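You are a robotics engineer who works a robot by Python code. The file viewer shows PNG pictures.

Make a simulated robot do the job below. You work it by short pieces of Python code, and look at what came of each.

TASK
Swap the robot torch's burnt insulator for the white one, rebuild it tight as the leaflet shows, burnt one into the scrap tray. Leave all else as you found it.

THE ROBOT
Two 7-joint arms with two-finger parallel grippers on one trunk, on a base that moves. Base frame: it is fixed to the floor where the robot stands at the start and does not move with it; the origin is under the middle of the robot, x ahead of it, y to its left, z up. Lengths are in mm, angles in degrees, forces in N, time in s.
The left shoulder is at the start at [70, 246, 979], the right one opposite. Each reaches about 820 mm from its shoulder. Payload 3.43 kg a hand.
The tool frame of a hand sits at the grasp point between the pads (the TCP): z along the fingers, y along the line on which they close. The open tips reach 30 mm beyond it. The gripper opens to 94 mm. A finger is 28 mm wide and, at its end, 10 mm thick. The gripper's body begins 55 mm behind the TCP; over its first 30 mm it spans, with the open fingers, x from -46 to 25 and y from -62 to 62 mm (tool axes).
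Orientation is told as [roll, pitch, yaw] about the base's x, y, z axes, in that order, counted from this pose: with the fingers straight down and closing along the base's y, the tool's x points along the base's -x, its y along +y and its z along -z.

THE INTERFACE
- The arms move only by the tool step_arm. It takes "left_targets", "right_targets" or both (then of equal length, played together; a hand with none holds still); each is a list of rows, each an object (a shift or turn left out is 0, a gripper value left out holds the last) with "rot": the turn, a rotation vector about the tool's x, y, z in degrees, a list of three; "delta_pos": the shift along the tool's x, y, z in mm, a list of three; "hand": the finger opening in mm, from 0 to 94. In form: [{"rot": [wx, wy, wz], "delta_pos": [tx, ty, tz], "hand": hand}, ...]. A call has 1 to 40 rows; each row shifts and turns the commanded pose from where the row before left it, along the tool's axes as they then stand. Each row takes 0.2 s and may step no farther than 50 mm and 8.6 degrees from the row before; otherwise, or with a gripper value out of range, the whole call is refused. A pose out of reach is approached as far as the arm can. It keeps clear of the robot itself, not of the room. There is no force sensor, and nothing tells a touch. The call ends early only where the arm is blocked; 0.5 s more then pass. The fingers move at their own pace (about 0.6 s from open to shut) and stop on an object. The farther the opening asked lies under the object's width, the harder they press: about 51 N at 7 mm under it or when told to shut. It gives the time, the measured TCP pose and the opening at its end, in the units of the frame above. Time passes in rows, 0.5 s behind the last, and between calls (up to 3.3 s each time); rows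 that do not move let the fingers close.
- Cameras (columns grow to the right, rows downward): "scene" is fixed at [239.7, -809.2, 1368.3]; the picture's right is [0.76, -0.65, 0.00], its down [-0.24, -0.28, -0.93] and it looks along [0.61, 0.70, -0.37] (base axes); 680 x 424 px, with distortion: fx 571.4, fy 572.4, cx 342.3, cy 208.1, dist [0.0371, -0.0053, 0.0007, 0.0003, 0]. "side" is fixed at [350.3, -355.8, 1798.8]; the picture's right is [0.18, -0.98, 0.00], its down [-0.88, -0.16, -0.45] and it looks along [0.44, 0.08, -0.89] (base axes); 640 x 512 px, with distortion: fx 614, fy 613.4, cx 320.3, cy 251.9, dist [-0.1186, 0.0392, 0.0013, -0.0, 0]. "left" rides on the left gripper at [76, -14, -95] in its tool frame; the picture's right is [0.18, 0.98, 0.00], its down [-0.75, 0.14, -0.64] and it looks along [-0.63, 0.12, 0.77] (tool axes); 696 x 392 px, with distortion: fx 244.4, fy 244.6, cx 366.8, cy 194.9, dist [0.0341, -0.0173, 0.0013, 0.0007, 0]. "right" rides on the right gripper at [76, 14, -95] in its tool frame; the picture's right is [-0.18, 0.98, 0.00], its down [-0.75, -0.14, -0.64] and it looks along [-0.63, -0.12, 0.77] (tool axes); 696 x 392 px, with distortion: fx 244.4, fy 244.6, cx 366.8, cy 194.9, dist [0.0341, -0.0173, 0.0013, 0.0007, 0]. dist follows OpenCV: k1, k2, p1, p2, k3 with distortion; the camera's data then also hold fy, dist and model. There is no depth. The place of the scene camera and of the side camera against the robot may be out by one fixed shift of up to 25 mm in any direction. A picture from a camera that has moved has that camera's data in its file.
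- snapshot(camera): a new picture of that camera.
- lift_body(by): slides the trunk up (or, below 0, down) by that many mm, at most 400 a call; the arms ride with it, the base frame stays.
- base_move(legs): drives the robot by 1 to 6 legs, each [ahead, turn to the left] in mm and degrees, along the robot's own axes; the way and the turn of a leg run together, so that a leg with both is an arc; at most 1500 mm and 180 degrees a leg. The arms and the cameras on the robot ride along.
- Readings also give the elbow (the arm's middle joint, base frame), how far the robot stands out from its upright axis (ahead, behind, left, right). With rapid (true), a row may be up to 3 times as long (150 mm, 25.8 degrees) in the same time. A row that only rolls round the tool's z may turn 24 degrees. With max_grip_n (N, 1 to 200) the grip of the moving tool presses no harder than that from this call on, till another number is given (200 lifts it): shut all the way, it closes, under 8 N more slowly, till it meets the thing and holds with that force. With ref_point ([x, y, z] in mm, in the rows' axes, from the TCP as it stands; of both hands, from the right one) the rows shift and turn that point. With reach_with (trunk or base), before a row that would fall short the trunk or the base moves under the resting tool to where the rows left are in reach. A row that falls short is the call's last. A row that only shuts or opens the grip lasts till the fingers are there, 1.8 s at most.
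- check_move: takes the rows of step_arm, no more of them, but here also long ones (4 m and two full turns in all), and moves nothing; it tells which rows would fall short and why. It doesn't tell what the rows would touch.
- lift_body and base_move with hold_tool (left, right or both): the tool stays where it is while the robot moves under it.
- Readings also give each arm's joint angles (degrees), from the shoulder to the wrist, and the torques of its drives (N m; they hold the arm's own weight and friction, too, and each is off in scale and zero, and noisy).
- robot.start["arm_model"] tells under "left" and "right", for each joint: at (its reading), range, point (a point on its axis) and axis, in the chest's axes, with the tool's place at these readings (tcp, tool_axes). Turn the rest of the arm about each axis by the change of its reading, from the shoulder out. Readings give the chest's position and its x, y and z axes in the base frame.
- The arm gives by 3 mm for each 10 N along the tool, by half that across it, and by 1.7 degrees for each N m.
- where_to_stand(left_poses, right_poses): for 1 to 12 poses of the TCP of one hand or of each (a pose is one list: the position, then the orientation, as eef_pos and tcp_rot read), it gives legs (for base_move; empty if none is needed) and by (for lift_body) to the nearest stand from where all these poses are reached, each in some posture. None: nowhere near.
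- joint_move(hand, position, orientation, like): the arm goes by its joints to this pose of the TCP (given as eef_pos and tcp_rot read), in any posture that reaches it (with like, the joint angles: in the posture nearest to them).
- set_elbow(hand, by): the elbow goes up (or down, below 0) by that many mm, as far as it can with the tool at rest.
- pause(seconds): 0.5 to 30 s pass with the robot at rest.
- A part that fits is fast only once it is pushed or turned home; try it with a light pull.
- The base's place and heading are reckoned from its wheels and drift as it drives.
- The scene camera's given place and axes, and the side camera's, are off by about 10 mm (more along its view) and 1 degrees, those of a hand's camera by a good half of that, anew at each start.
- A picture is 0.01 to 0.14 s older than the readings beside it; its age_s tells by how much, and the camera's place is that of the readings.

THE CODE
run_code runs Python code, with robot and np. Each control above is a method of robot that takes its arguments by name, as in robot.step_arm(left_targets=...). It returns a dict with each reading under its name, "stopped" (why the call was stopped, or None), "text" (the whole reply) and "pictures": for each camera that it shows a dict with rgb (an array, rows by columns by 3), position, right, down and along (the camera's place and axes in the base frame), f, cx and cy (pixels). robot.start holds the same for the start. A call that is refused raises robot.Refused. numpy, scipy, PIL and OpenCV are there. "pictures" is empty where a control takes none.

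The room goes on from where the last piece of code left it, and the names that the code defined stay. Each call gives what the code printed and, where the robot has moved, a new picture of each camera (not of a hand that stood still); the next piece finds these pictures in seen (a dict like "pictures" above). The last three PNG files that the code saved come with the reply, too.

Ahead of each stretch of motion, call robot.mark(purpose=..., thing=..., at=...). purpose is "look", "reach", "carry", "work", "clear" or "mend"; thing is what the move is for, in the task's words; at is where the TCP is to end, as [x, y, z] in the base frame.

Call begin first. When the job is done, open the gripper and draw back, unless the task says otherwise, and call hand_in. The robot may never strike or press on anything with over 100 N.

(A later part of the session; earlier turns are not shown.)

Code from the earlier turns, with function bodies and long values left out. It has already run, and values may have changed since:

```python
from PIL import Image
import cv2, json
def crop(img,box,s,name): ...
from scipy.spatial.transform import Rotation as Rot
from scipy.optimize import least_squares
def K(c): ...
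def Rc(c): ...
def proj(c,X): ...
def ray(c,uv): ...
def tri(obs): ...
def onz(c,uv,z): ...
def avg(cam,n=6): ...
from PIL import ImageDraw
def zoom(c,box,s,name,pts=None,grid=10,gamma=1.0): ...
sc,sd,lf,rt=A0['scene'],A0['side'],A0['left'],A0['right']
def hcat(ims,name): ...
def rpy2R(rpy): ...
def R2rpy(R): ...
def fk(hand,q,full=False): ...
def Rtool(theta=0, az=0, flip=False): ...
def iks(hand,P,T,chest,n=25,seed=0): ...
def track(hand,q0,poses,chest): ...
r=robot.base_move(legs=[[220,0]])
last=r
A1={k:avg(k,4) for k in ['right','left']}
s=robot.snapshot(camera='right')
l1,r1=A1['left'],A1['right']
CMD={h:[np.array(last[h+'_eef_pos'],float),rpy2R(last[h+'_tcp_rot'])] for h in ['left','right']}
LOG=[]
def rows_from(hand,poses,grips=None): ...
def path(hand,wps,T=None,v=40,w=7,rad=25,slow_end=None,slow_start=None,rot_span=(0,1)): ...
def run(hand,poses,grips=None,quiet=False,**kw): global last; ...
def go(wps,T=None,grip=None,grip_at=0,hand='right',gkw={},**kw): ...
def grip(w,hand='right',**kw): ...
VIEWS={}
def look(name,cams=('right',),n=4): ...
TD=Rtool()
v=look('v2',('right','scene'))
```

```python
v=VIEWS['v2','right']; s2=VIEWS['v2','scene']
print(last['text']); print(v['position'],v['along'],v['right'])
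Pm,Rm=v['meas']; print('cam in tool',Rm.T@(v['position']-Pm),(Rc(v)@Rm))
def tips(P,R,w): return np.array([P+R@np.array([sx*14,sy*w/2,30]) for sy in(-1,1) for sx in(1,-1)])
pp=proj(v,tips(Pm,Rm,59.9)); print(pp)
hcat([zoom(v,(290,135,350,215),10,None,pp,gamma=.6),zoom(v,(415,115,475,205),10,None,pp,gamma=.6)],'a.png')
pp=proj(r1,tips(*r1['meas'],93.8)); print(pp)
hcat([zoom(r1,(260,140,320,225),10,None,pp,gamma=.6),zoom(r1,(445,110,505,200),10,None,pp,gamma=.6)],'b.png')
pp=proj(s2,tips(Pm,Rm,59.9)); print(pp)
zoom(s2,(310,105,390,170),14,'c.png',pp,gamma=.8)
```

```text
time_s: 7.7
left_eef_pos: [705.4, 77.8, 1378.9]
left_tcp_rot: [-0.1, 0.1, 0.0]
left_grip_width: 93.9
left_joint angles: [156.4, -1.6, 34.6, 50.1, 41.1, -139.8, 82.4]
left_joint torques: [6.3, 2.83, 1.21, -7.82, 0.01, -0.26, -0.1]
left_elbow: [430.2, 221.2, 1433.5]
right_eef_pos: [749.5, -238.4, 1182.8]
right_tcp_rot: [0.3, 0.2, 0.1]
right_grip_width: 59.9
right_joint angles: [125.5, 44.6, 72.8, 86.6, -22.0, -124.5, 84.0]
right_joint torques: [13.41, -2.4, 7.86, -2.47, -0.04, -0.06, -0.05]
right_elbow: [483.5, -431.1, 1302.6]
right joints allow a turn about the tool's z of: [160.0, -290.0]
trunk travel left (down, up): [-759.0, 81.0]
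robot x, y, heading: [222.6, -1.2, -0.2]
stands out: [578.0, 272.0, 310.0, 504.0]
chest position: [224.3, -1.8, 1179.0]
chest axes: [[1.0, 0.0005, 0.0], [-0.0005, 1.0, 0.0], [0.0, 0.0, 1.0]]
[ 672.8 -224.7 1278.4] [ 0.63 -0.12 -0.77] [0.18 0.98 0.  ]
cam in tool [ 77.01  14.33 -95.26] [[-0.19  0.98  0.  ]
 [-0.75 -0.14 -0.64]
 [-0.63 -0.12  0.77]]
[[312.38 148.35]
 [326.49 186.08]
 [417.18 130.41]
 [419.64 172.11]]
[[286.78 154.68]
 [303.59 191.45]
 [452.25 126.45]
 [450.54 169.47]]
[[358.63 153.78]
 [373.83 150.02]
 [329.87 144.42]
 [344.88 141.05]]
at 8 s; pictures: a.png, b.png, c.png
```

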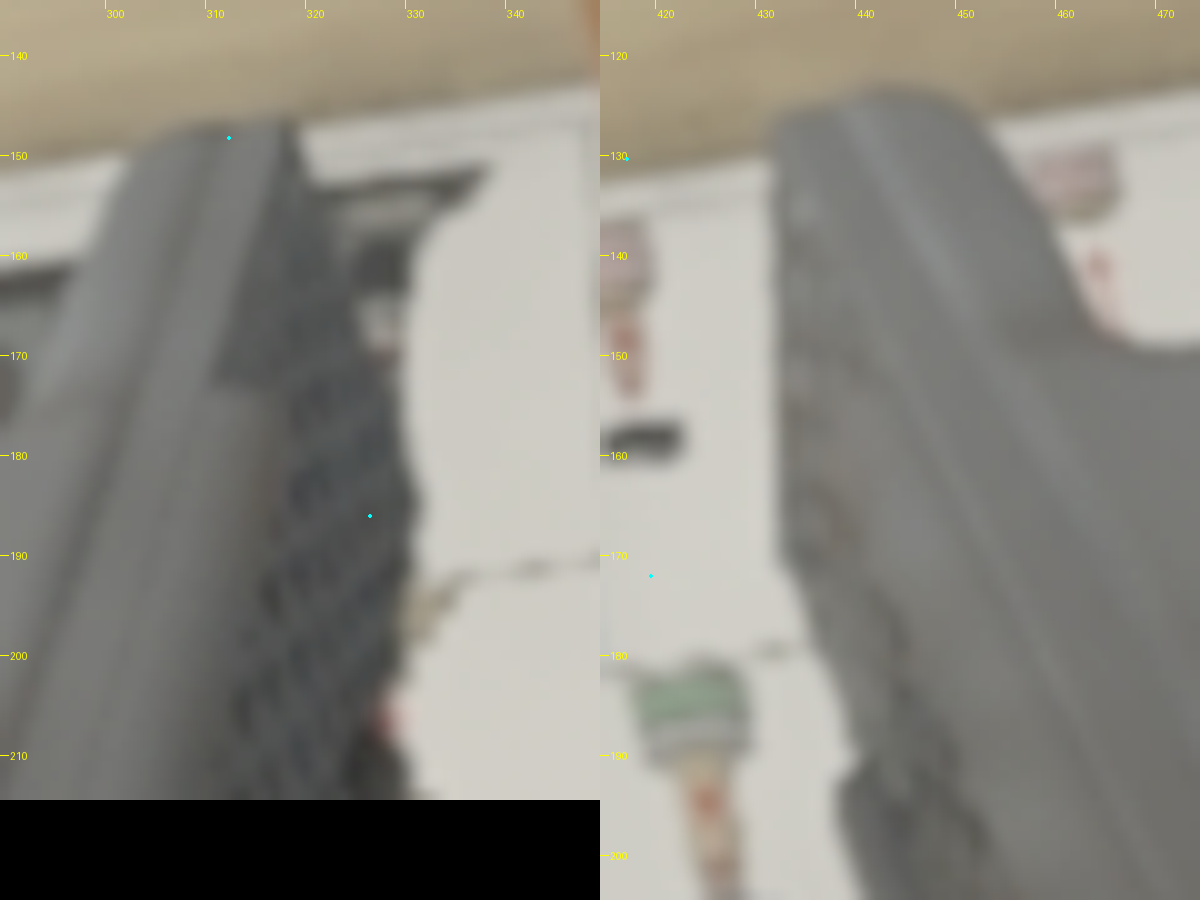

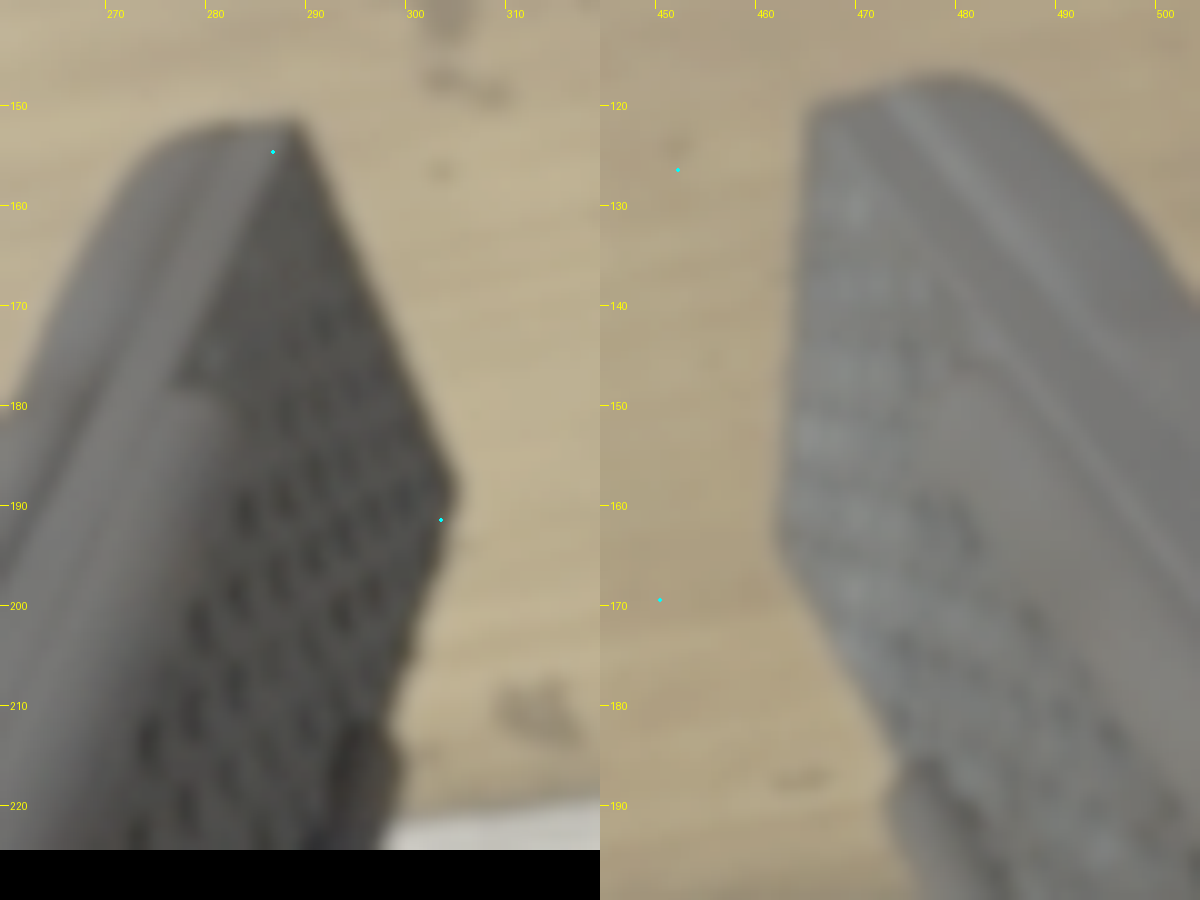

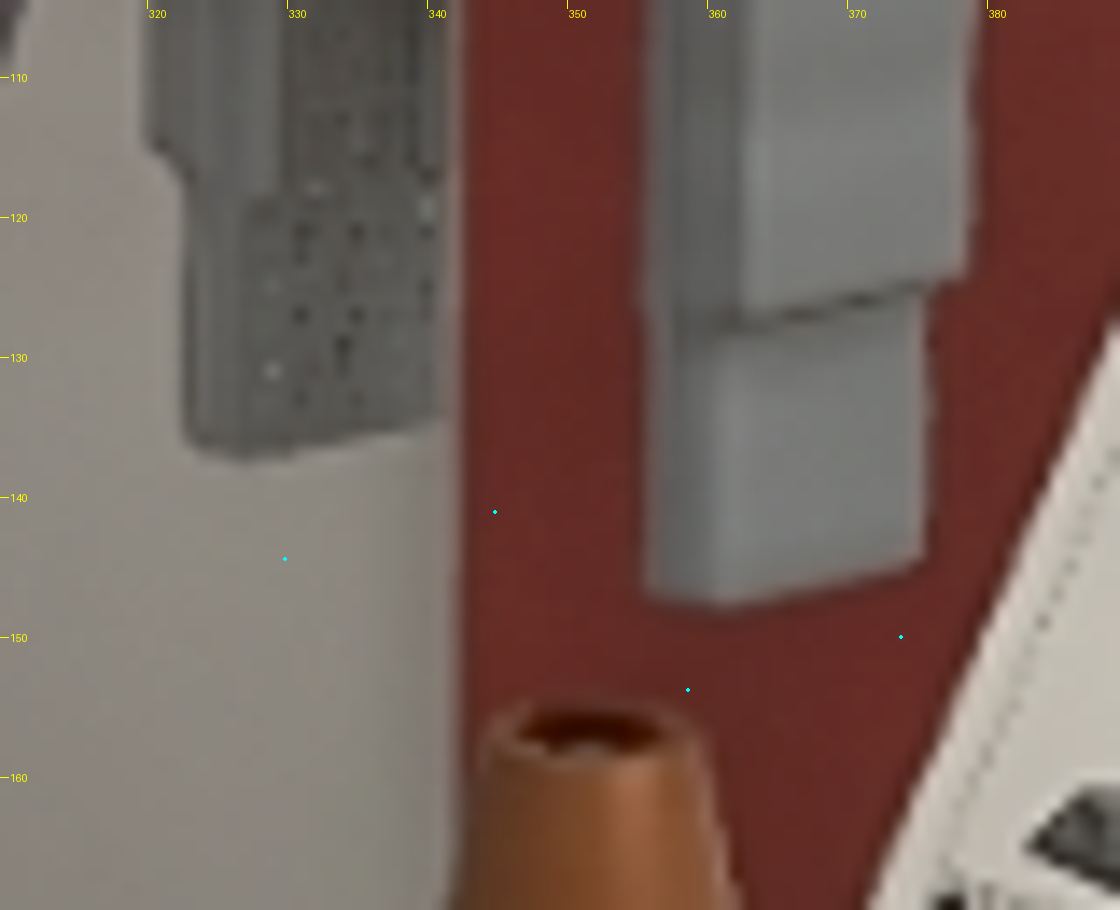

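```python
def campose(c): return np.array(c['position'],float),Rc(c)
def mkcam(c,pos,R):
    d=dict(c); d['position']=pos; d['right'],d['down'],d['along']=R; return d
# nominal mount from the picture data
print([ (VIEWS[k,'right']['meas'][1].T@(VIEWS[k,'right']['position']-VIEWS[k,'right']['meas'][0])) for k in ['v1','v2']])
def ortho(c,z,box,res=1.0,gray=True):
    xs=np.arange(box[0],box[1],res);ys=np.arange(box[2],box[3],res)
    X,Y=np.meshgrid(xs,ys,indexing='ij'); P3=np.c_[X.ravel(),Y.ravel(),np.full(X.size,z)]
    uv=fproj(c,P3).reshape(X.shape+(2,)).astype(np.float32)
    return cv2.remap(c['rgb'],uv[...,0],uv[...,1],cv2.INTER_CUBIC,borderValue=0)
def fproj(c,X):
    Y=(np.atleast_2d(X)-c['position'])@np.array([c['right'],c['down'],c['along']]).T
    z=np.where(Y[:,2]>1,Y[:,2],np.nan); x=Y[:,0]/z;y=Y[:,1]/z;r2=x*x+y*y;k1,k2,p1,p2,k3=c['dist']
    f=1+k1*r2+k2*r2*r2
    u=np.c_[c['f']*(x*f+2*p1*x*y+p2*(r2+2*x*x))+c['cx'],c['fy']*(y*f+p1*(r2+2*y*y)+2*p2*x*y)+c['cy']]
    u[~(r2<3.2)]=-100; return u
OBS={ # view -> landmark -> pixel
 'sc':{'top':(351.5,156.7),'NL':(311,308),'NR':(359,337.3),'FR':(390.3,319.2),'white':(208.7,265.2)},
 'sd':{'top':(290,192.8),'NL':(260.8,292.2),'NR':(328,300.6),'FR':(333.4,262.4),'FL':(268,254.2),'white':(113.5,298.2)},
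 'l0':{'top':(65.5,301.3),'NL':(207.7,166.2),'NR':(147.7,159.8),'FL':(216.5,193),'white':(329.6,161.8)},
 'r0':{'NR':(376,234.3),'NL':(421,227),'FL':(423.8,245)},
 'l1':{'top':(108.6,62.5),'NR':(174.5,8.3),'NL':(231.8,17.3),'FL':(238.8,55.8),'white':(351.1,9.7)},
 'v1':{'NR':(356,155),'NL':(415.2,142.5),'FL':(418.8,173.2),'FR':(364.7,183.5)},
 'v2':{'NR':(322.5,43.3),'FR':(337.2,92.8),'FL':(405.7,75.5),'NL':(399,22),'top':(366.8,142.8)}}
CAMS={'sc':sc,'sd':sd,'l0':lf,'r0':rt,'l1':l1,'v1':r1,'v2':v}
HANDOF={'l0':'left','l1':'left','r0':'right','v1':'right','v2':'right'}
FING=[(93.8,[(289.5,151.3),(305.5,188.3),(465.2,120.0),(462.0,164.0)]),(59.9,[(318.7,146.3),(331.3,184.5),(431.6,126.5),(432.5,170)])]
MN_p=np.array([76.,14,-95]); MN_R=Rc(v)@Rm
print(MN_R)
hcat([zoom(r1,(545,65,590,105),10,None),zoom(v,(380,0,420,40),10,None)],'a.png')
```

```text
[array([ 77.54,  12.7 , -94.34]), array([ 77.01,  14.33, -95.26])]
[[-0.19  0.98  0.  ]
 [-0.75 -0.14 -0.64]
 [-0.63 -0.12  0.77]]
at 8 s; pictures: a.png
```

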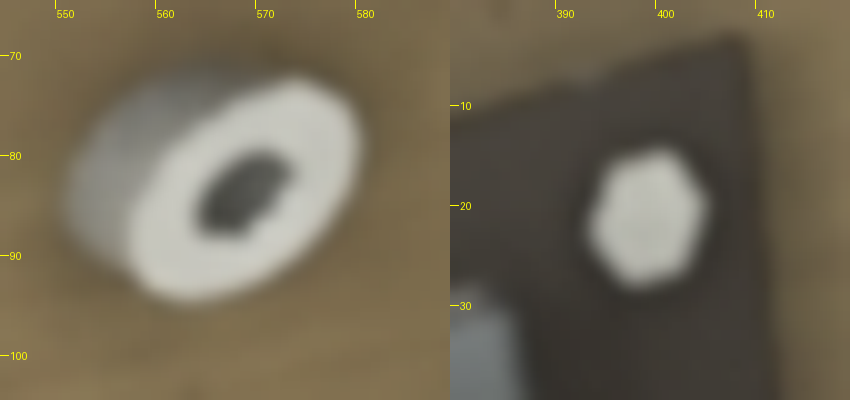

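```python
OBS['v1']['white']=(568.9,83.7); OBS['v2']['NL']=(399.2,21.2)
def corr(c,m):  # m: 3 shift (camera axes) + 3 rotation (deg, camera axes)
    p,R=campose(c); return p+R.T@m[:3], Rot.from_rotvec(m[3:],degrees=True).as_matrix()@R
toolcam={'position':MN_p,**{k:v[k] for k in ['f','fy','cx','cy','dist']}}; toolcam['right'],toolcam['down'],toolcam['along']=MN_R
SCF=[(VIEWS['v2','right'],[((14,-30,30),(355.6,147.3)),((14,30,30),(327.2,137.4)),((-14,30,30),(341.8,134.2)),((14,-40,30),(360.8,148.2)),((-14,-40,30),(375.5,144.6))])]
def solveBA(init=None,verbose=True):
    lms=sorted({l for o in OBS.values() for l in o}); views=list(OBS)
    idx={};n=0
    for k,sz in [('mleft',6),('mright',6),('base',3),('zt',1),('zb',1),('fg',3)]+[('p'+k,6) for k in views]+[('L'+l,3) for l in lms]:
        idx[k]=slice(n,n+sz);n+=sz
    x0=np.zeros(n); x0[idx['zt']]=862; x0[idx['zb']]=875
    for l in lms: x0[idx['L'+l]]=tri([(CAMS[k],OBS[k][l]) for k in views if l in OBS[k]])[0]
    def cams(x):
        out={}
        for k in views:
            c=CAMS[k]
            if k in HANDOF: c=mkcam(c,*corr(c,x[idx['m'+HANDOF[k]]]))
            p,R=corr(c,x[idx['p'+k]])
            if k in('l0','r0'):
                b=x[idx['base']];Rz=Rot.from_euler('z',b[2],degrees=True).as_matrix();p=Rz@p+[b[0],b[1],0];R=R@Rz.T
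            out[k]=mkcam(c,p,R)
        return out
    def f(x,parts=False):
        C=cams(x); res={}
        for k in views:
            ls=list(OBS[k]); X=np.array([x[idx['L'+l]] for l in ls]); res[k]=((fproj(C[k],X)-np.array([OBS[k][l] for l in ls]))/.35).ravel()
            res['p'+k]=x[idx['p'+k]]/(np.array([.6,.6,.6,.06,.06,.06]) if k in HANDOF else np.array([15,15,18,1,1,1]))
        for h in ['left','right']: res['m'+h]=x[idx['m'+h]]/np.array([4,4,5,.5,.5,.5])
        res['base']=x[idx['base']]/np.array([4,3,.3])
        tc=mkcam(toolcam,*corr(toolcam,x[idx['mright']])); g=x[idx['fg']]
        res['fg']=g/np.array([.3,.4,.4])
        res['fing']=np.concatenate([((fproj(tc,np.array([[sx*(14+g[0]),sy*(w/2+g[1]),30+g[2]] for sy in(-1,1) for sx in(1,-1)]))-np.array(px))/.5).ravel() for w,px in FING])
        rr=[]
        for vw,L in SCF:
            p,R=campose(vw); Rt=R.T@MN_R; Pt=p-Rt@MN_p
            rr.append(((fproj(C['sc'],np.array([Pt+Rt@np.array(a) for a,b in L]))-np.array([b for a,b in L]))/.8).ravel())
        res['scf']=np.concatenate(rr)
        res['pl']=np.array([(x[idx['L'+l]][2]-x[idx['zt']][0])/.05 for l in lms if l[0]=='T']+[(x[idx['L'+l]][2]-x[idx['zb']][0])/.05 for l in ['NL','NR','FL','FR']])
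        ctr=np.mean([x[idx['L'+l]] for l in ['NL','NR','FL','FR']],0)
        res['ax']=np.r_[(x[idx['Ltop']][:2]-ctr[:2])/.7,(x[idx['zt']]-862)/20]
        return res if parts else np.concatenate(list(res.values()))
    r=least_squares(f,x0,loss='soft_l1',f_scale=2,x_scale='jac',max_nfev=40)
    x=r.x; cov=np.linalg.pinv(r.jac.T@r.jac); sdv=np.sqrt(np.diag(cov))
    if verbose:
        for k,s in idx.items():
            if not k.startswith('LT'): print(k,x[s],'+-',sdv[s])
        print({k:round(float(np.sqrt(np.mean(a**2))),2) for k,a in f(x,True).items() if k[0]!='p'})
    return {k:x[s] for k,s in idx.items()},cams(x)
B,C=solveBA()
box=(560,900,-600,200)
ims=[Image.fromarray(ortho(C[k],B['zb'][0]-13,box,1.0)[::-1,::-1]) for k in ['sd','v1','v2','l1','sc','l0']]
o=Image.new('RGB',(1600,1020))
for i,im in enumerate(ims): o.paste(im,((i%2)*800,(i//2)*340))
o.save('a.png')
```

```text
mleft [ 4.53 -7.25 -9.18  0.13  0.27 -0.02] +- [1.96 1.86 1.68 0.15 0.21 0.18]
mright [-6.09  0.98  4.09 -0.28 -0.31 -0.19] +- [0.41 0.45 1.08 0.13 0.15 0.12]
base [ 1.97 -2.07 -0.05] +- [1.68 1.96 0.16]
zt [862.] +- [20.]
zb [873.49] +- [1.74]
fg [-0.35  1.16 -0.19] +- [0.15 0.32 0.4 ]
psc [ 1.42  1.75 -7.99  0.63 -0.16  0.26] +- [3.6  4.7  4.38 0.33 0.25 0.16]
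psd [ 2.25  2.81 19.99  0.17  0.17  0.11] +- [2.87 3.02 3.71 0.2  0.2  0.18]
pl0 [ 0.16 -0.04 -0.02 -0.02 -0.01  0.01] +- [0.58 0.58 0.58 0.06 0.06 0.06]
pr0 [-0.2   0.2  -0.    0.02  0.02 -0.01] +- [0.59 0.58 0.6  0.06 0.06 0.06]
pl1 [-0.07 -0.08 -0.08  0.02  0.01 -0.01] +- [0.58 0.58 0.58 0.06 0.06 0.06]
pv1 [ 0.9   0.29 -0.11  0.02 -0.07 -0.01] +- [0.66 0.54 0.58 0.06 0.07 0.06]
pv2 [-0.28 -0.29 -0.23 -0.05  0.03  0.02] +- [0.55 0.49 0.58 0.06 0.06 0.06]
LFL [ 780.74 -188.86  873.49] +- [1.   0.93 1.74]
LFR [ 785.87 -297.15  873.49] +- [1.05 0.94 1.74]
LNL [ 712.65 -192.18  873.49] +- [0.89 0.87 1.74]
LNR [ 717.91 -300.23  873.48] +- [0.91 0.88 1.74]
Ltop [ 749.1  -244.37 1130.03] +- [0.72 0.56 0.75]
Lwhite [657.5   39.13 875.24] +- [1.22 1.6  2.15]
{'sc': 0.33, 'sd': 0.18, 'l0': 0.38, 'r0': 0.27, 'l1': 0.31, 'v1': 0.38, 'v2': 0.27, 'mleft': 1.18, 'mright': 0.81, 'base': 0.5, 'fg': 1.82, 'fing': 0.73, 'scf': 0.37, 'ax': 0.25}
at 8 s; pictures: a.png
```

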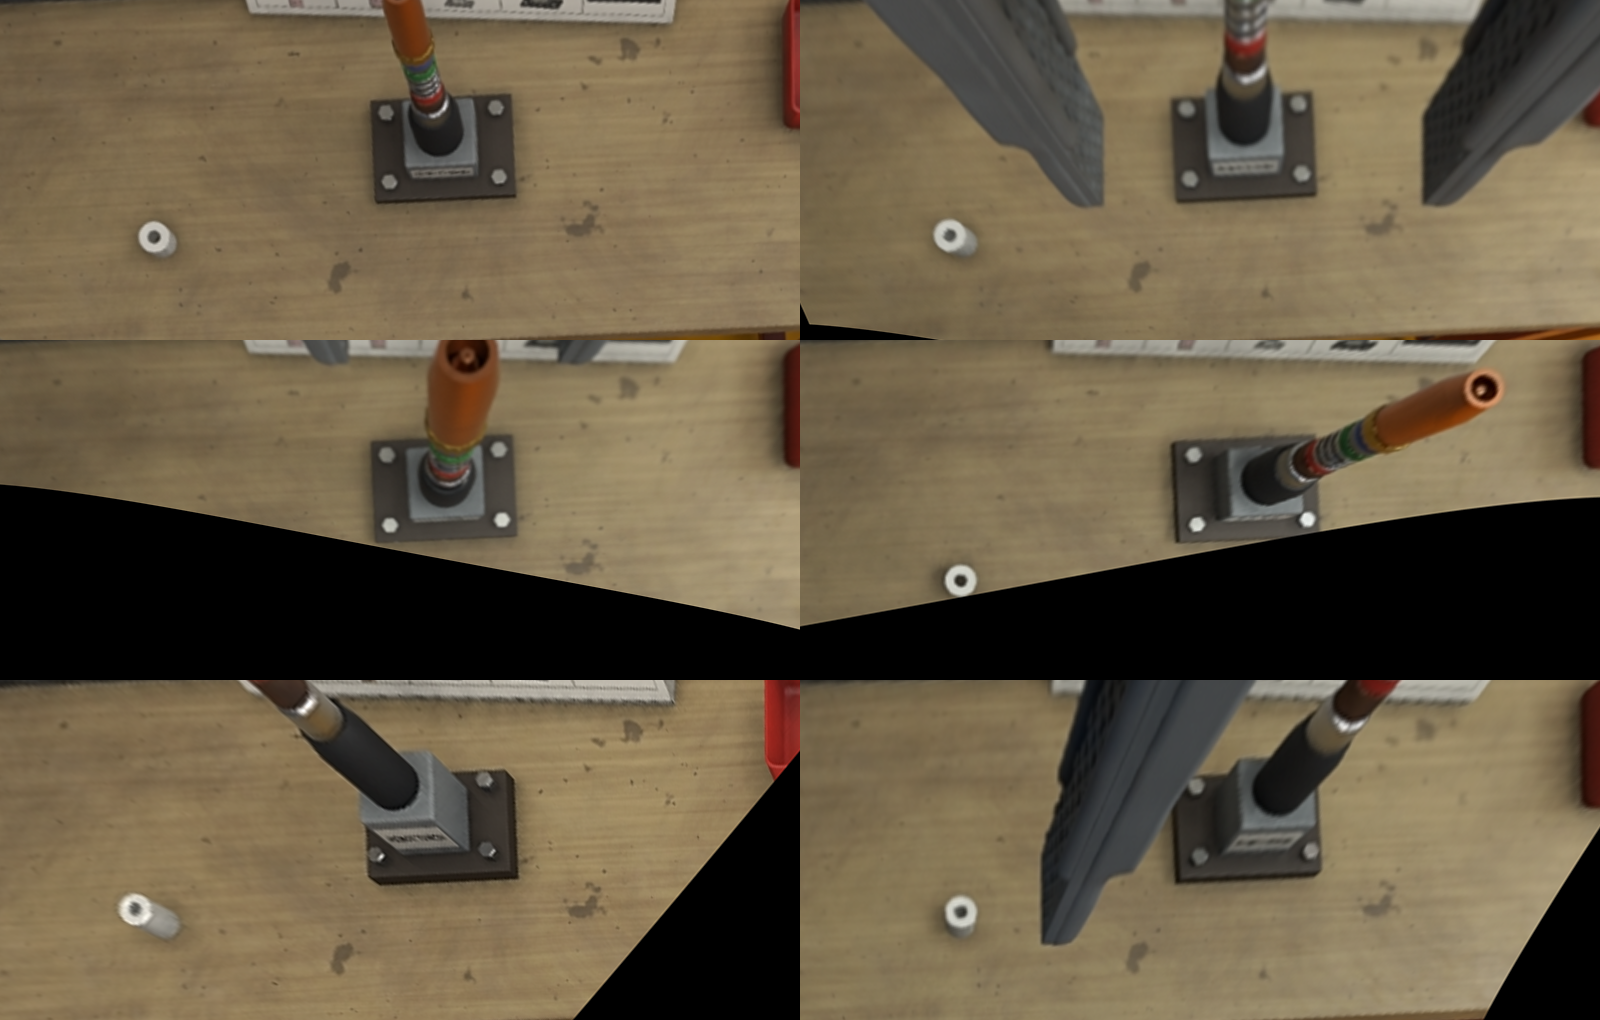

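```python
BOX=(540,900,-780,220)
def tabmask(im):
    hsv=cv2.cvtColor(cv2.GaussianBlur(im,(0,0),1.5),cv2.COLOR_RGB2HSV)
    m=((hsv[...,0]>=14)&(hsv[...,0]<=28)&(hsv[...,1]>45)&(hsv[...,1]<140)&(hsv[...,2]>70)).astype(np.uint8)
    m=cv2.morphologyEx(m,cv2.MORPH_CLOSE,np.ones((5,5),np.uint8)); return cv2.erode(m,np.ones((17,17),np.uint8))
def band(im):
    g=np.log(im.astype(np.float32).mean(2)+5); return cv2.GaussianBlur(g,(0,0),1.5)-cv2.GaussianBlur(g,(0,0),6)
def subpix(r):
    i,j=np.unravel_index(r.argmax(),r.shape)
    if i in(0,r.shape[0]-1) or j in(0,r.shape[1]-1): return None
    w=r[i-1:i+2,j-1:j+2]; g=np.array([(w[2,1]-w[0,1])/2,(w[1,2]-w[1,0])/2])
    H=np.array([[w[2,1]+w[0,1]-2*w[1,1],(w[2,2]+w[0,0]-w[0,2]-w[2,0])/4],[0,w[1,2]+w[1,0]-2*w[1,1]]]);H[1,0]=H[0,1]
    d=-np.linalg.solve(H,g)
    if np.abs(d).max()>1.2: return None
    return np.array([i,j])+d,r[i,j]
def setref(zt):
    global REF,REFM,KP,ZREF
    ZREF=zt; o=ortho(C['sd'],zt,BOX); REF=band(o); REFM=tabmask(o)
    REFM[int(685-BOX[0]):int(815-BOX[0]),int(-330-BOX[2]):int(-160-BOX[2])]=0
    ok=cv2.erode(REFM,np.ones((31,31),np.uint8),borderValue=0)
    e=cv2.cornerMinEigenVal(REF,21)
    KP=[]; e=e*ok
    for i in range(90):
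        a,b=np.unravel_index(e.argmax(),e.shape)
        if e[a,b]<=0: break
        KP.append((a,b)); cv2.circle(e,(int(b),int(a)),30,0,-1)
def matches(c,S=7,h=15,thr=.7):
    o=ortho(c,ZREF,BOX); b=band(o); m=tabmask(o); out={}
    for n,(a,bb) in enumerate(KP):
        if a-h-S<0 or bb-h-S<0 or a+h+S+1>b.shape[0] or bb+h+S+1>b.shape[1]: continue
        if m[a-h:a+h+1,bb-h:bb+h+1].mean()<.98: continue
        r=cv2.matchTemplate(b[a-h-S:a+h+S+1,bb-h-S:bb+h+S+1],REF[a-h:a+h+1,bb-h:bb+h+1],cv2.TM_CCOEFF_NORMED)
        s=subpix(r)
        if s is None or s[1]<thr: continue
        d=s[0]-S; out[n]=tuple(fproj(c,[[BOX[0]+a+d[0],BOX[2]+bb+d[1],ZREF]])[0])
    return out
for it in range(2):
    setref(B['zb'][0]-15 if it==0 else B['zt'][0])
    for k in OBS: OBS[k]={l:p for l,p in OBS[k].items() if l[0]!='T'}
    M={k:matches(C[k]) for k in OBS if k!='sd'}
    print({k:len(m) for k,m in M.items()})
    for n,(a,b) in enumerate(KP):
        ks=[k for k in M if n in M[k]]
        if len(ks)>=2:
            OBS['sd']['T%d'%n]=tuple(fproj(C['sd'],[[BOX[0]+a,BOX[2]+b,ZREF]])[0])
            for k in ks: OBS[k]['T%d'%n]=M[k][n]
    B,C=solveBA(verbose=it==1)
```

```text
{'sc': 63, 'l0': 61, 'r0': 29, 'l1': 30, 'v1': 52, 'v2': 41}
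{'sc': 66, 'l0': 64, 'r0': 30, 'l1': 31, 'v1': 54, 'v2': 41}
mleft [ 1.57 -0.28 -5.73 -0.05  0.09  0.02] +- [2.1  1.67 3.26 0.1  0.14 0.16]
mright [-1.65  0.94 -0.38  0.08  0.   -0.04] +- [1.32 0.47 1.61 0.1  0.13 0.15]
base [-0.57  0.11 -0.04] +- [1.97 1.43 0.08]
zt [863.45] +- [2.02]
zb [884.11] +- [2.05]
fg [ 0.05  2.38 -0.54] +- [0.18 0.91 0.52]
psc [ 1.53  2.74 -5.39  0.2  -0.07  0.54] +- [2.58 1.46 3.81 0.06 0.18 0.08]
psd [-1.94  0.6  15.37  0.04  0.06  0.29] +- [2.22 2.05 3.64 0.12 0.13 0.17]
pl0 [ 0.88  0.01 -5.03  0.02  0.13  0.02] +- [0.77 0.57 3.03 0.06 0.08 0.05]
pr0 [-0.56  1.74  1.52  0.14  0.06 -0.18] +- [0.65 1.06 0.88 0.09 0.06 0.08]
pl1 [ 1.96 -0.81 -4.18 -0.13 -0.02 -0.  ] +- [1.14 0.72 3.   0.09 0.06 0.05]
pv1 [ 1.3   1.09 -1.15  0.08 -0.11 -0.09] +- [0.7  0.72 0.63 0.07 0.06 0.06]
pv2 [ 0.39  0.75 -0.26 -0.   -0.05  0.08] +- [0.57 0.59 0.52 0.05 0.05 0.06]
LFL [ 780.02 -186.39  884.1 ] +- [1.26 1.37 2.05]
LFR [ 785.42 -294.84  884.11] +- [1.31 1.31 2.05]
LNL [ 712.76 -189.98  884.09] +- [1.15 1.32 2.05]
LNR [ 718.2  -297.05  884.09] +- [1.18 1.27 2.05]
Ltop [ 749.47 -240.68 1135.33] +- [1.15 1.26 1.41]
Lwhite [657.98  40.33 881.58] +- [1.39 2.   2.04]
{'sc': 1.18, 'sd': 0.48, 'l0': 0.83, 'r0': 0.87, 'l1': 1.1, 'v1': 0.7, 'v2': 0.82, 'mleft': 0.5, 'mright': 0.21, 'base': 0.11, 'fg': 3.52, 'fing': 9.08, 'scf': 3.12, 'ax': 1.18}
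at 8 s; pictures: none, as the robot has not moved
```

```python
_ls=least_squares
def gn(f,x0,iters=12,c=2.0,**kw):
    x=np.array(x0,float); w=None
    for it in range(iters):
        r=f(x); J=np.empty((len(r),len(x)))
        for j in range(len(x)):
            d=np.zeros(len(x)); d[j]=1e-3; J[:,j]=(f(x+d)-r)/1e-3
        w=np.ones(len(r)) if it<3 else 1/np.sqrt(1+(r/c)**2)
        dx=-np.linalg.solve((J.T*w)@J+1e-8*np.eye(len(x)),(J.T*w)@r); x+=dx
        if it>4 and np.abs(dx).max()<.02: break
    class O: pass
    o=O(); o.x=x; o.jac=J*np.sqrt(w)[:,None]; o.fun=f(x); return o
least_squares=lambda f,x0,**kw: gn(f,x0)
B,C=solveBA()
least_squares=_ls
```

```text
mleft [ 3.66 -7.66 -9.47  0.07  0.26  0.1 ] +- [1.22 1.15 1.02 0.08 0.1  0.11]
mright [-5.94  1.05  3.64 -0.27 -0.25 -0.15] +- [0.24 0.34 0.76 0.07 0.09 0.1 ]
base [ 2.84 -1.04 -0.15] +- [1.1  1.06 0.07]
zt [859.38] +- [1.09]
zb [875.21] +- [1.08]
fg [-0.31  1.28 -0.22] +- [0.13 0.24 0.38]
psc [ 4.67  4.68 -5.07  0.4   0.06  0.33] +- [1.79 0.86 2.29 0.05 0.12 0.06]
psd [ 3.97  1.89 20.85  0.2   0.27  0.2 ] +- [1.55 1.66 2.15 0.1  0.1  0.11]
pl0 [ 0.05  0.11 -0.23 -0.02  0.02  0.01] +- [0.54 0.53 0.55 0.05 0.05 0.05]
pr0 [-0.06  0.3  -0.12  0.04  0.02  0.01] +- [0.54 0.54 0.5  0.05 0.05 0.05]
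pl1 [ 0.02 -0.24  0.13  0.02 -0.02 -0.01] +- [0.54 0.54 0.55 0.05 0.05 0.05]
pv1 [ 0.89  0.28 -0.73  0.04 -0.06 -0.05] +- [0.49 0.46 0.44 0.05 0.04 0.04]
pv2 [-0.36 -0.37  0.34 -0.1   0.02  0.04] +- [0.49 0.43 0.43 0.05 0.04 0.04]
LFL [ 779.94 -189.35  875.21] +- [0.74 0.64 1.08]
LFR [ 785.28 -297.24  875.22] +- [0.78 0.62 1.08]
LNL [ 712.13 -192.72  875.21] +- [0.64 0.57 1.08]
LNR [ 717.48 -300.48  875.21] +- [0.67 0.54 1.08]
Ltop [ 748.73 -244.58 1130.68] +- [0.61 0.49 0.61]
Lwhite [656.69  37.84 877.33] +- [0.86 1.11 1.2 ]
{'sc': 0.25, 'sd': 0.24, 'l0': 0.33, 'r0': 0.23, 'l1': 0.22, 'v1': 0.3, 'v2': 0.26, 'mleft': 1.18, 'mright': 0.76, 'base': 0.54, 'fg': 1.96, 'fing': 0.74, 'scf': 0.41, 'ax': 0.31}
at 8 s; pictures: none, as the robot has not moved
```

```python
AX=np.array([748.7,-244.8]); ZT=859.4
def fixc(vw,name):
    if name=='right': return mkcam(vw,*corr(vw,B['mright']))
    if name=='left': return mkcam(vw,*corr(vw,B['mleft']))
    return mkcam(vw,*campose(C['sc' if name=='scene' else 'sd']))
def toolpose(vw):
    p,R=campose(vw); Rt=R.T@MN_R; return p-Rt@MN_p,Rt
def sideview(c,ax,z0,z1,r=0,half=25,s=10,name=None,gamma=.8):
    """resample on the vertical plane facing the camera, r mm in front of the axis"""
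    d=c['position'][:2]-ax; d/=np.linalg.norm(d); t=np.array([-d[1],d[0]])
    us=np.arange(-half,half,1/s); zs=np.arange(z1,z0,-1/s); U,Z=np.meshgrid(us,zs)
    X=np.c_[ax[0]+d[0]*r+t[0]*U.ravel(),ax[1]+d[1]*r+t[1]*U.ravel(),Z.ravel()]
    uv=fproj(c,X).reshape(U.shape+(2,)).astype(np.float32)
    im=cv2.remap(c['rgb'],uv[...,0],uv[...,1],cv2.INTER_CUBIC); im=Image.fromarray((255*(im/255.)**gamma).astype(np.uint8)); dr=ImageDraw.Draw(im)
    for z in range(int(z0)//5*5+5,int(z1),5):
        y=(z1-z)*s; dr.line([0,y,10,y],fill=(255,255,0)); dr.text((12,y-5),str(z),fill=(255,255,0)); dr.line([half*s-3,y,half*s+3,y],fill=(0,255,255))
    for u in range(-half+5,half,5):
        x=(u+half)*s; dr.line([x,0,x,8],fill=(255,255,0)); dr.text((x-4,10),str(u),fill=(255,255,0))
    if name: im.save(name)
    return im
hcat([sideview(C['sc'],AX,945,1140,14,s=8),sideview(C['l0'],AX,945,1140,14,s=8),sideview(C['sc'],AX,945,1140,0,s=8)],'a.png')
print(toolpose(v)[0],v['meas'][0],v['cmd'][0]); print(toolpose(r1)[0],r1['meas'][0])
```

```text
[ 748.49 -238.07 1183.06] [ 749.5 -238.4 1182.8] [ 752. -238. 1182.]
[ 568.71 -249.69 1174.3 ] [ 570.4 -248.6 1175.1]
at 8 s; pictures: a.png
```

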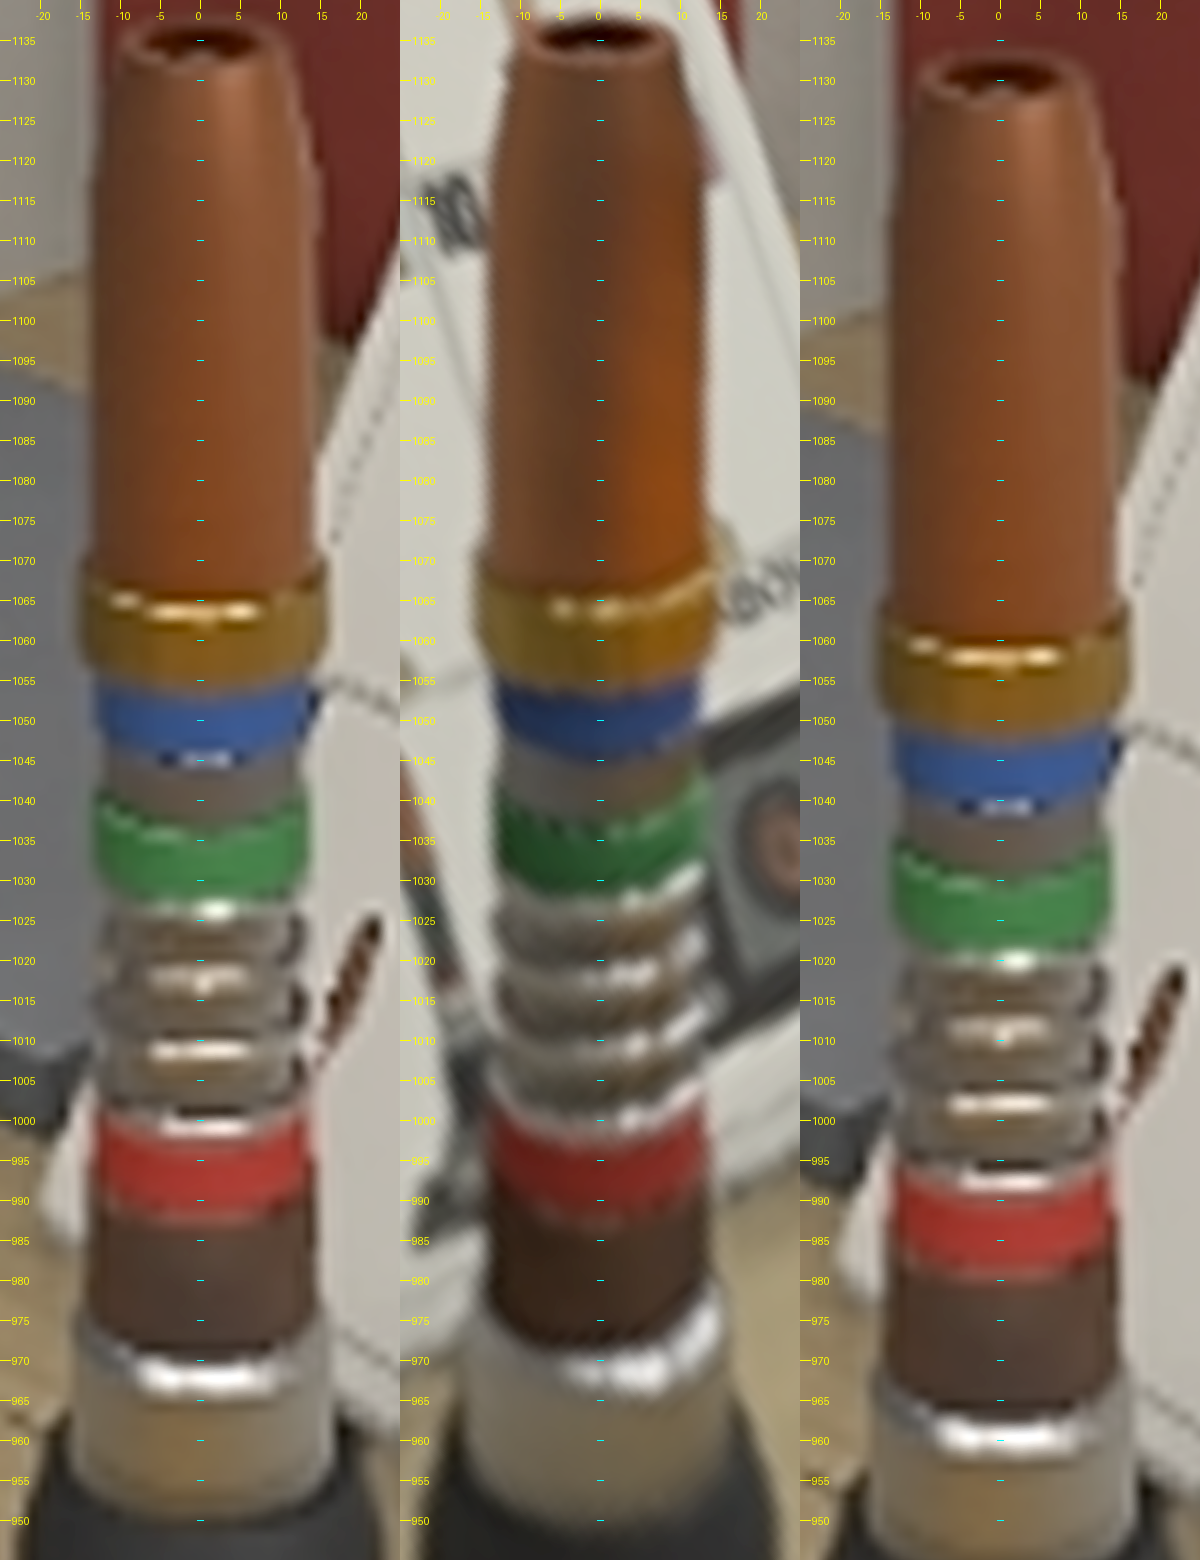

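```python
CMD['right']=[toolpose(v)[0].copy(),toolpose(v)[1].copy()]
robot.mark(purpose='reach',thing='torch nozzle',at=[748.7,-244.8,1106])
go([(AX[0],AX[1],1160),(AX[0],AX[1],1106)],TD,grip=44,v=25)
v3=look('v3',('right','scene'))
def circ(ax,z,r,n=36): a=np.linspace(0,2*np.pi,n,endpoint=False); return np.c_[ax[0]+r*np.cos(a),ax[1]+r*np.sin(a),np.full(n,z)]
c=fixc(v3,'right'); print(toolpose(v3)[0],R2rpy(toolpose(v3)[1]))
pp=fproj(c,np.r_[circ(AX,1066,14.5),circ(AX,1054.5,16),circ(AX,1130.7,10.5),circ(AX,1113,14.5)])
zoom(c,(290,70,480,280),6,'a.png',pp,gamma=.8)
zoom(VIEWS['v3','scene'],(300,120,400,260),8,'b.png')
```

```text
t=9.3 n=5 cmd [ 748.7 -244.8 1106. ] err [ 2.4 -2.   0.2] rot [-0.3 -0.1  0.1] w 43.9 q [ 117.   50.   73.   94.  -35. -114.   80.] chest z 1179.2 tau [13.44, -1.53, 8.05, -1.65, -0.07, -0.07, -0.05]
[ 748.86 -246.57 1105.52] [-0.03 -0.24  0.28]
at 9 s; pictures: scene, right, side, a.png, b.png
```

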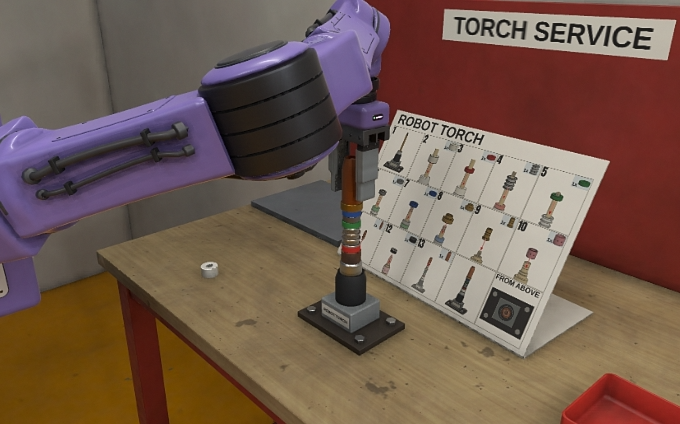

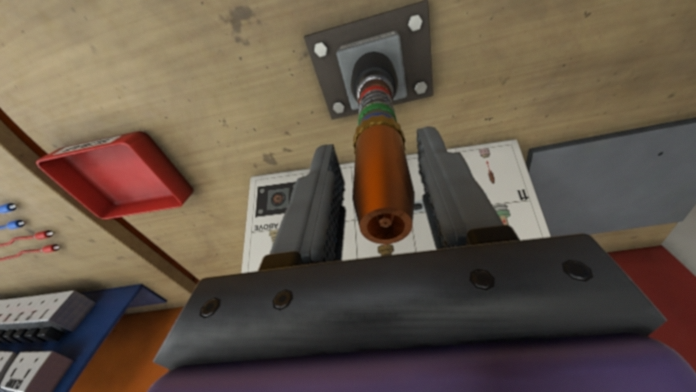

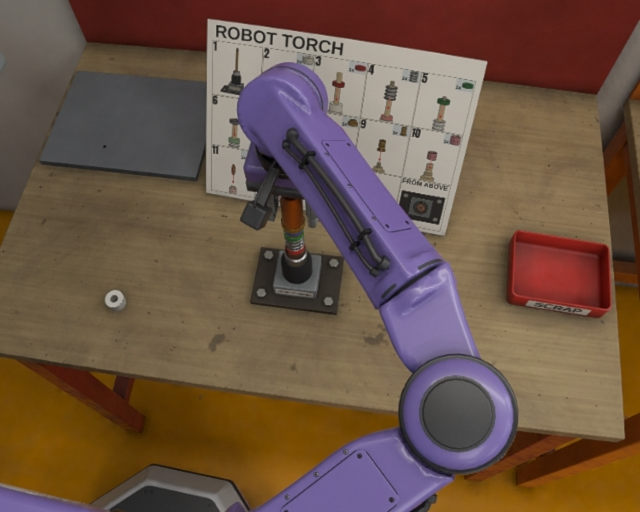

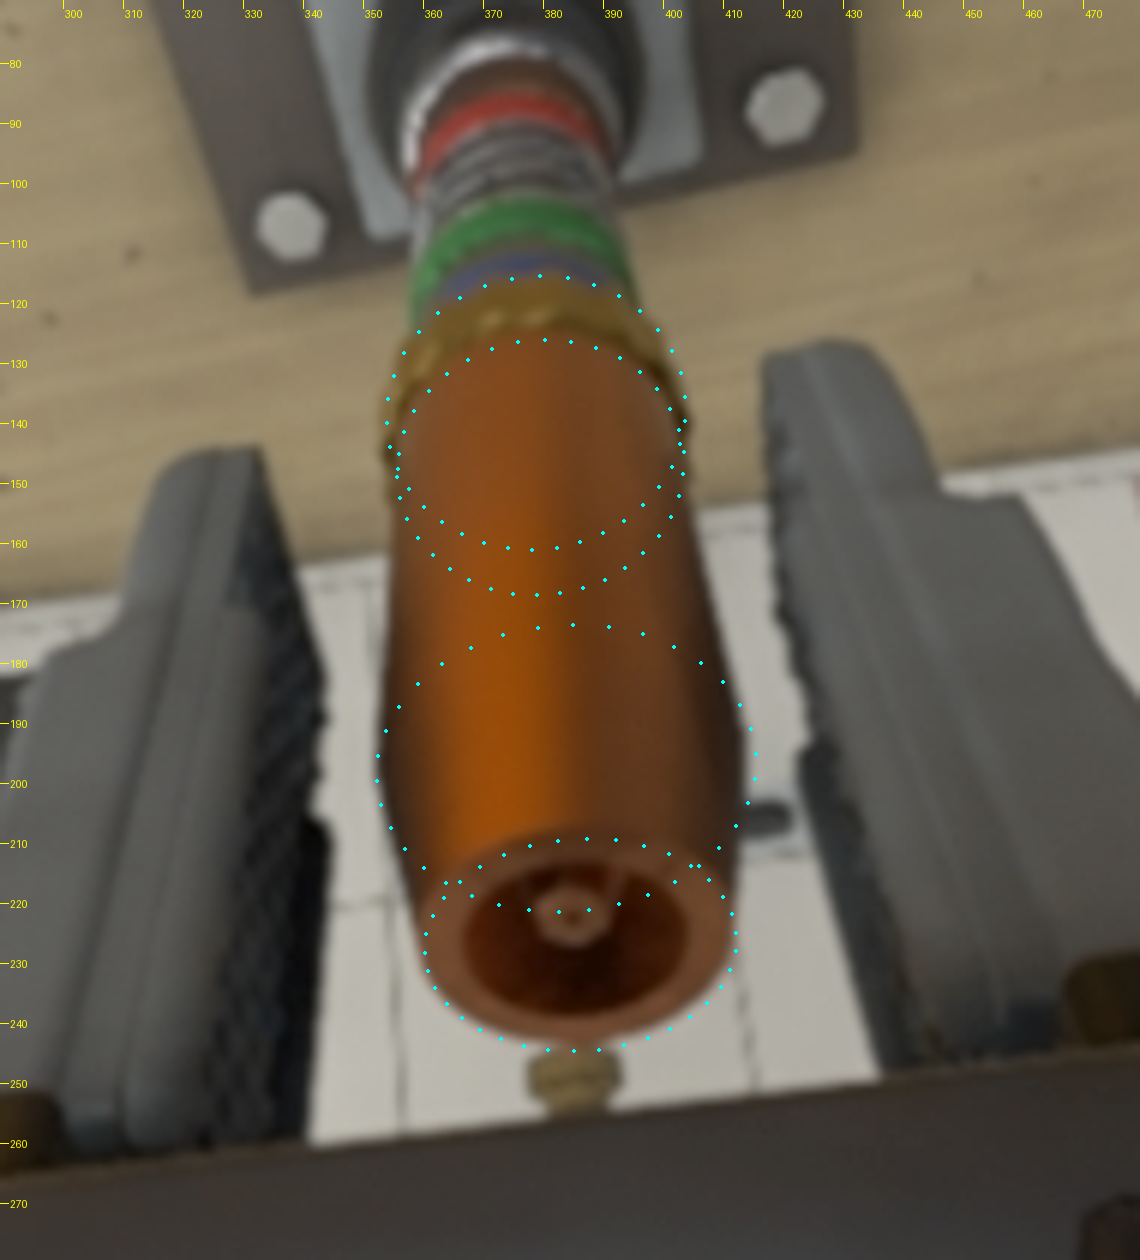

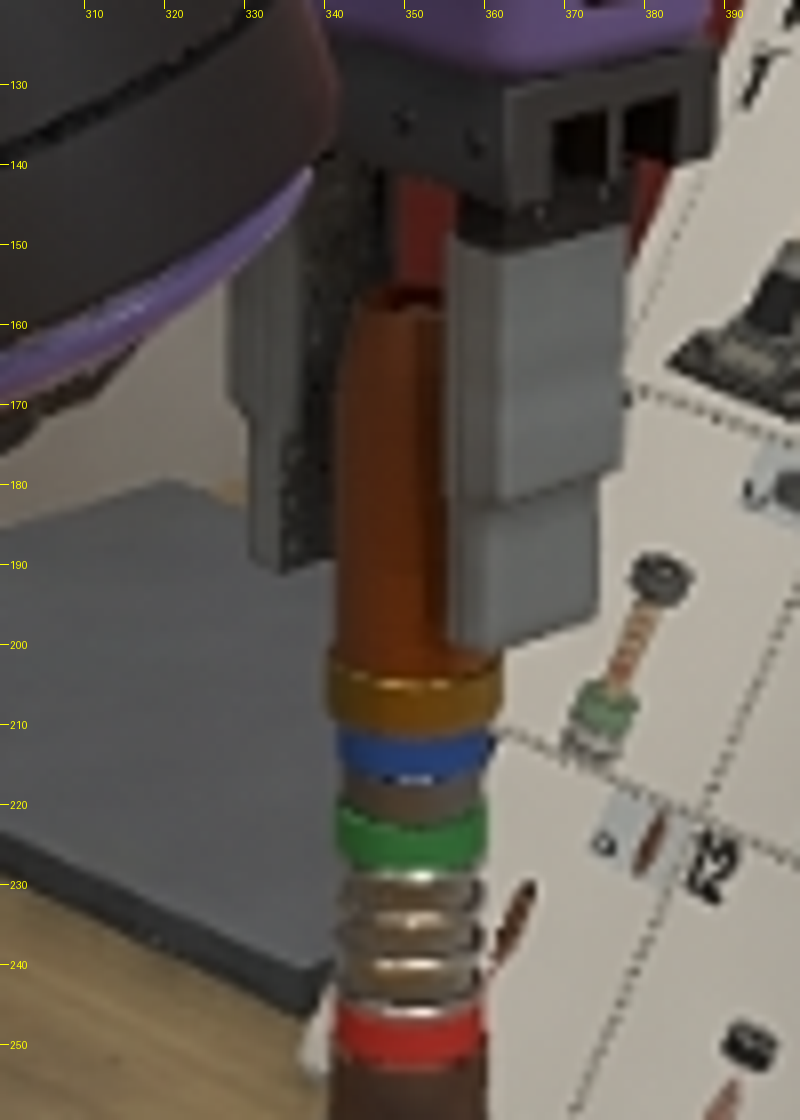

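```python
setref(B['zt'][0]); ZT=float(B['zt'][0])
def locate(vw,verbose=True):
    c0=fixc(vw,'right'); c=c0; x=np.zeros(6)
    for it in range(2):
        m=matches(c,thr=.65)
        if len(m)<3: break
        X=np.array([[BOX[0]+KP[n][0],BOX[2]+KP[n][1],ZREF] for n in m]); U=np.array(list(m.values()))
        def f(x): return np.r_[((fproj(mkcam(c0,*corr(c0,x)),X)-U)/.2).ravel(),x/np.array([1,1,1,.15,.15,.15])]
        r=gn(f,x,c=1.5); x=r.x; c=mkcam(c0,*corr(c0,x))
    tc=mkcam(toolcam,*corr(toolcam,B['mright'])); Rt=Rc(c).T@Rc(tc); Pt=c['position']-Rt@tc['position']
    c['P']=Pt; c['R']=Rt
    if verbose: print('locate n',len(m),'rms',round(float(np.sqrt(np.mean(r.fun[:-6]**2))*.2),2) if len(m)>=3 else None,'P',Pt,'rpy',R2rpy(Rt),'| camdata',toolpose(vw)[0],R2rpy(toolpose(vw)[1]),'| meas',vw['meas'][0],'| cmd',vw['cmd'][0])
    return c
TC=mkcam(toolcam,*corr(toolcam,B['mright']))
for k in ['v1','v2','v3']: c=locate(VIEWS[k,'right'])
pp=fproj(c,np.r_[circ(AX,1066,14.5),circ(AX,1054.5,16),circ(AX,1130.7,10.5),circ(AX,1113,14.5)])
zoom(c,(330,100,440,260),8,'a.png',pp,gamma=.8)
```

```text
locate n 54 rms 0.15 P [ 568.09 -248.49 1174.86] rpy [0.25 0.04 0.11] | camdata [ 568.71 -249.69 1174.3 ] [0.2  0.19 0.13] | meas [ 570.4 -248.6 1175.1] | cmd [ 570.4 -248.6 1175.1]
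locate n 42 rms 0.13 P [ 748.15 -237.85 1182.39] rpy [0.22 0.29 0.11] | camdata [ 748.49 -238.07 1183.06] [0.3 0.2 0.1] | meas [ 749.5 -238.4 1182.8] | cmd [ 752. -238. 1182.]
locate n 35 rms 0.14 P [ 749.52 -245.38 1105.97] rpy [-0.1  -0.15  0.09] | camdata [ 748.86 -246.57 1105.52] [-0.03 -0.24  0.28] | meas [ 751.1 -246.8 1106.2] | cmd [ 748.7 -244.8 1106. ]
at 9 s; pictures: a.png
```

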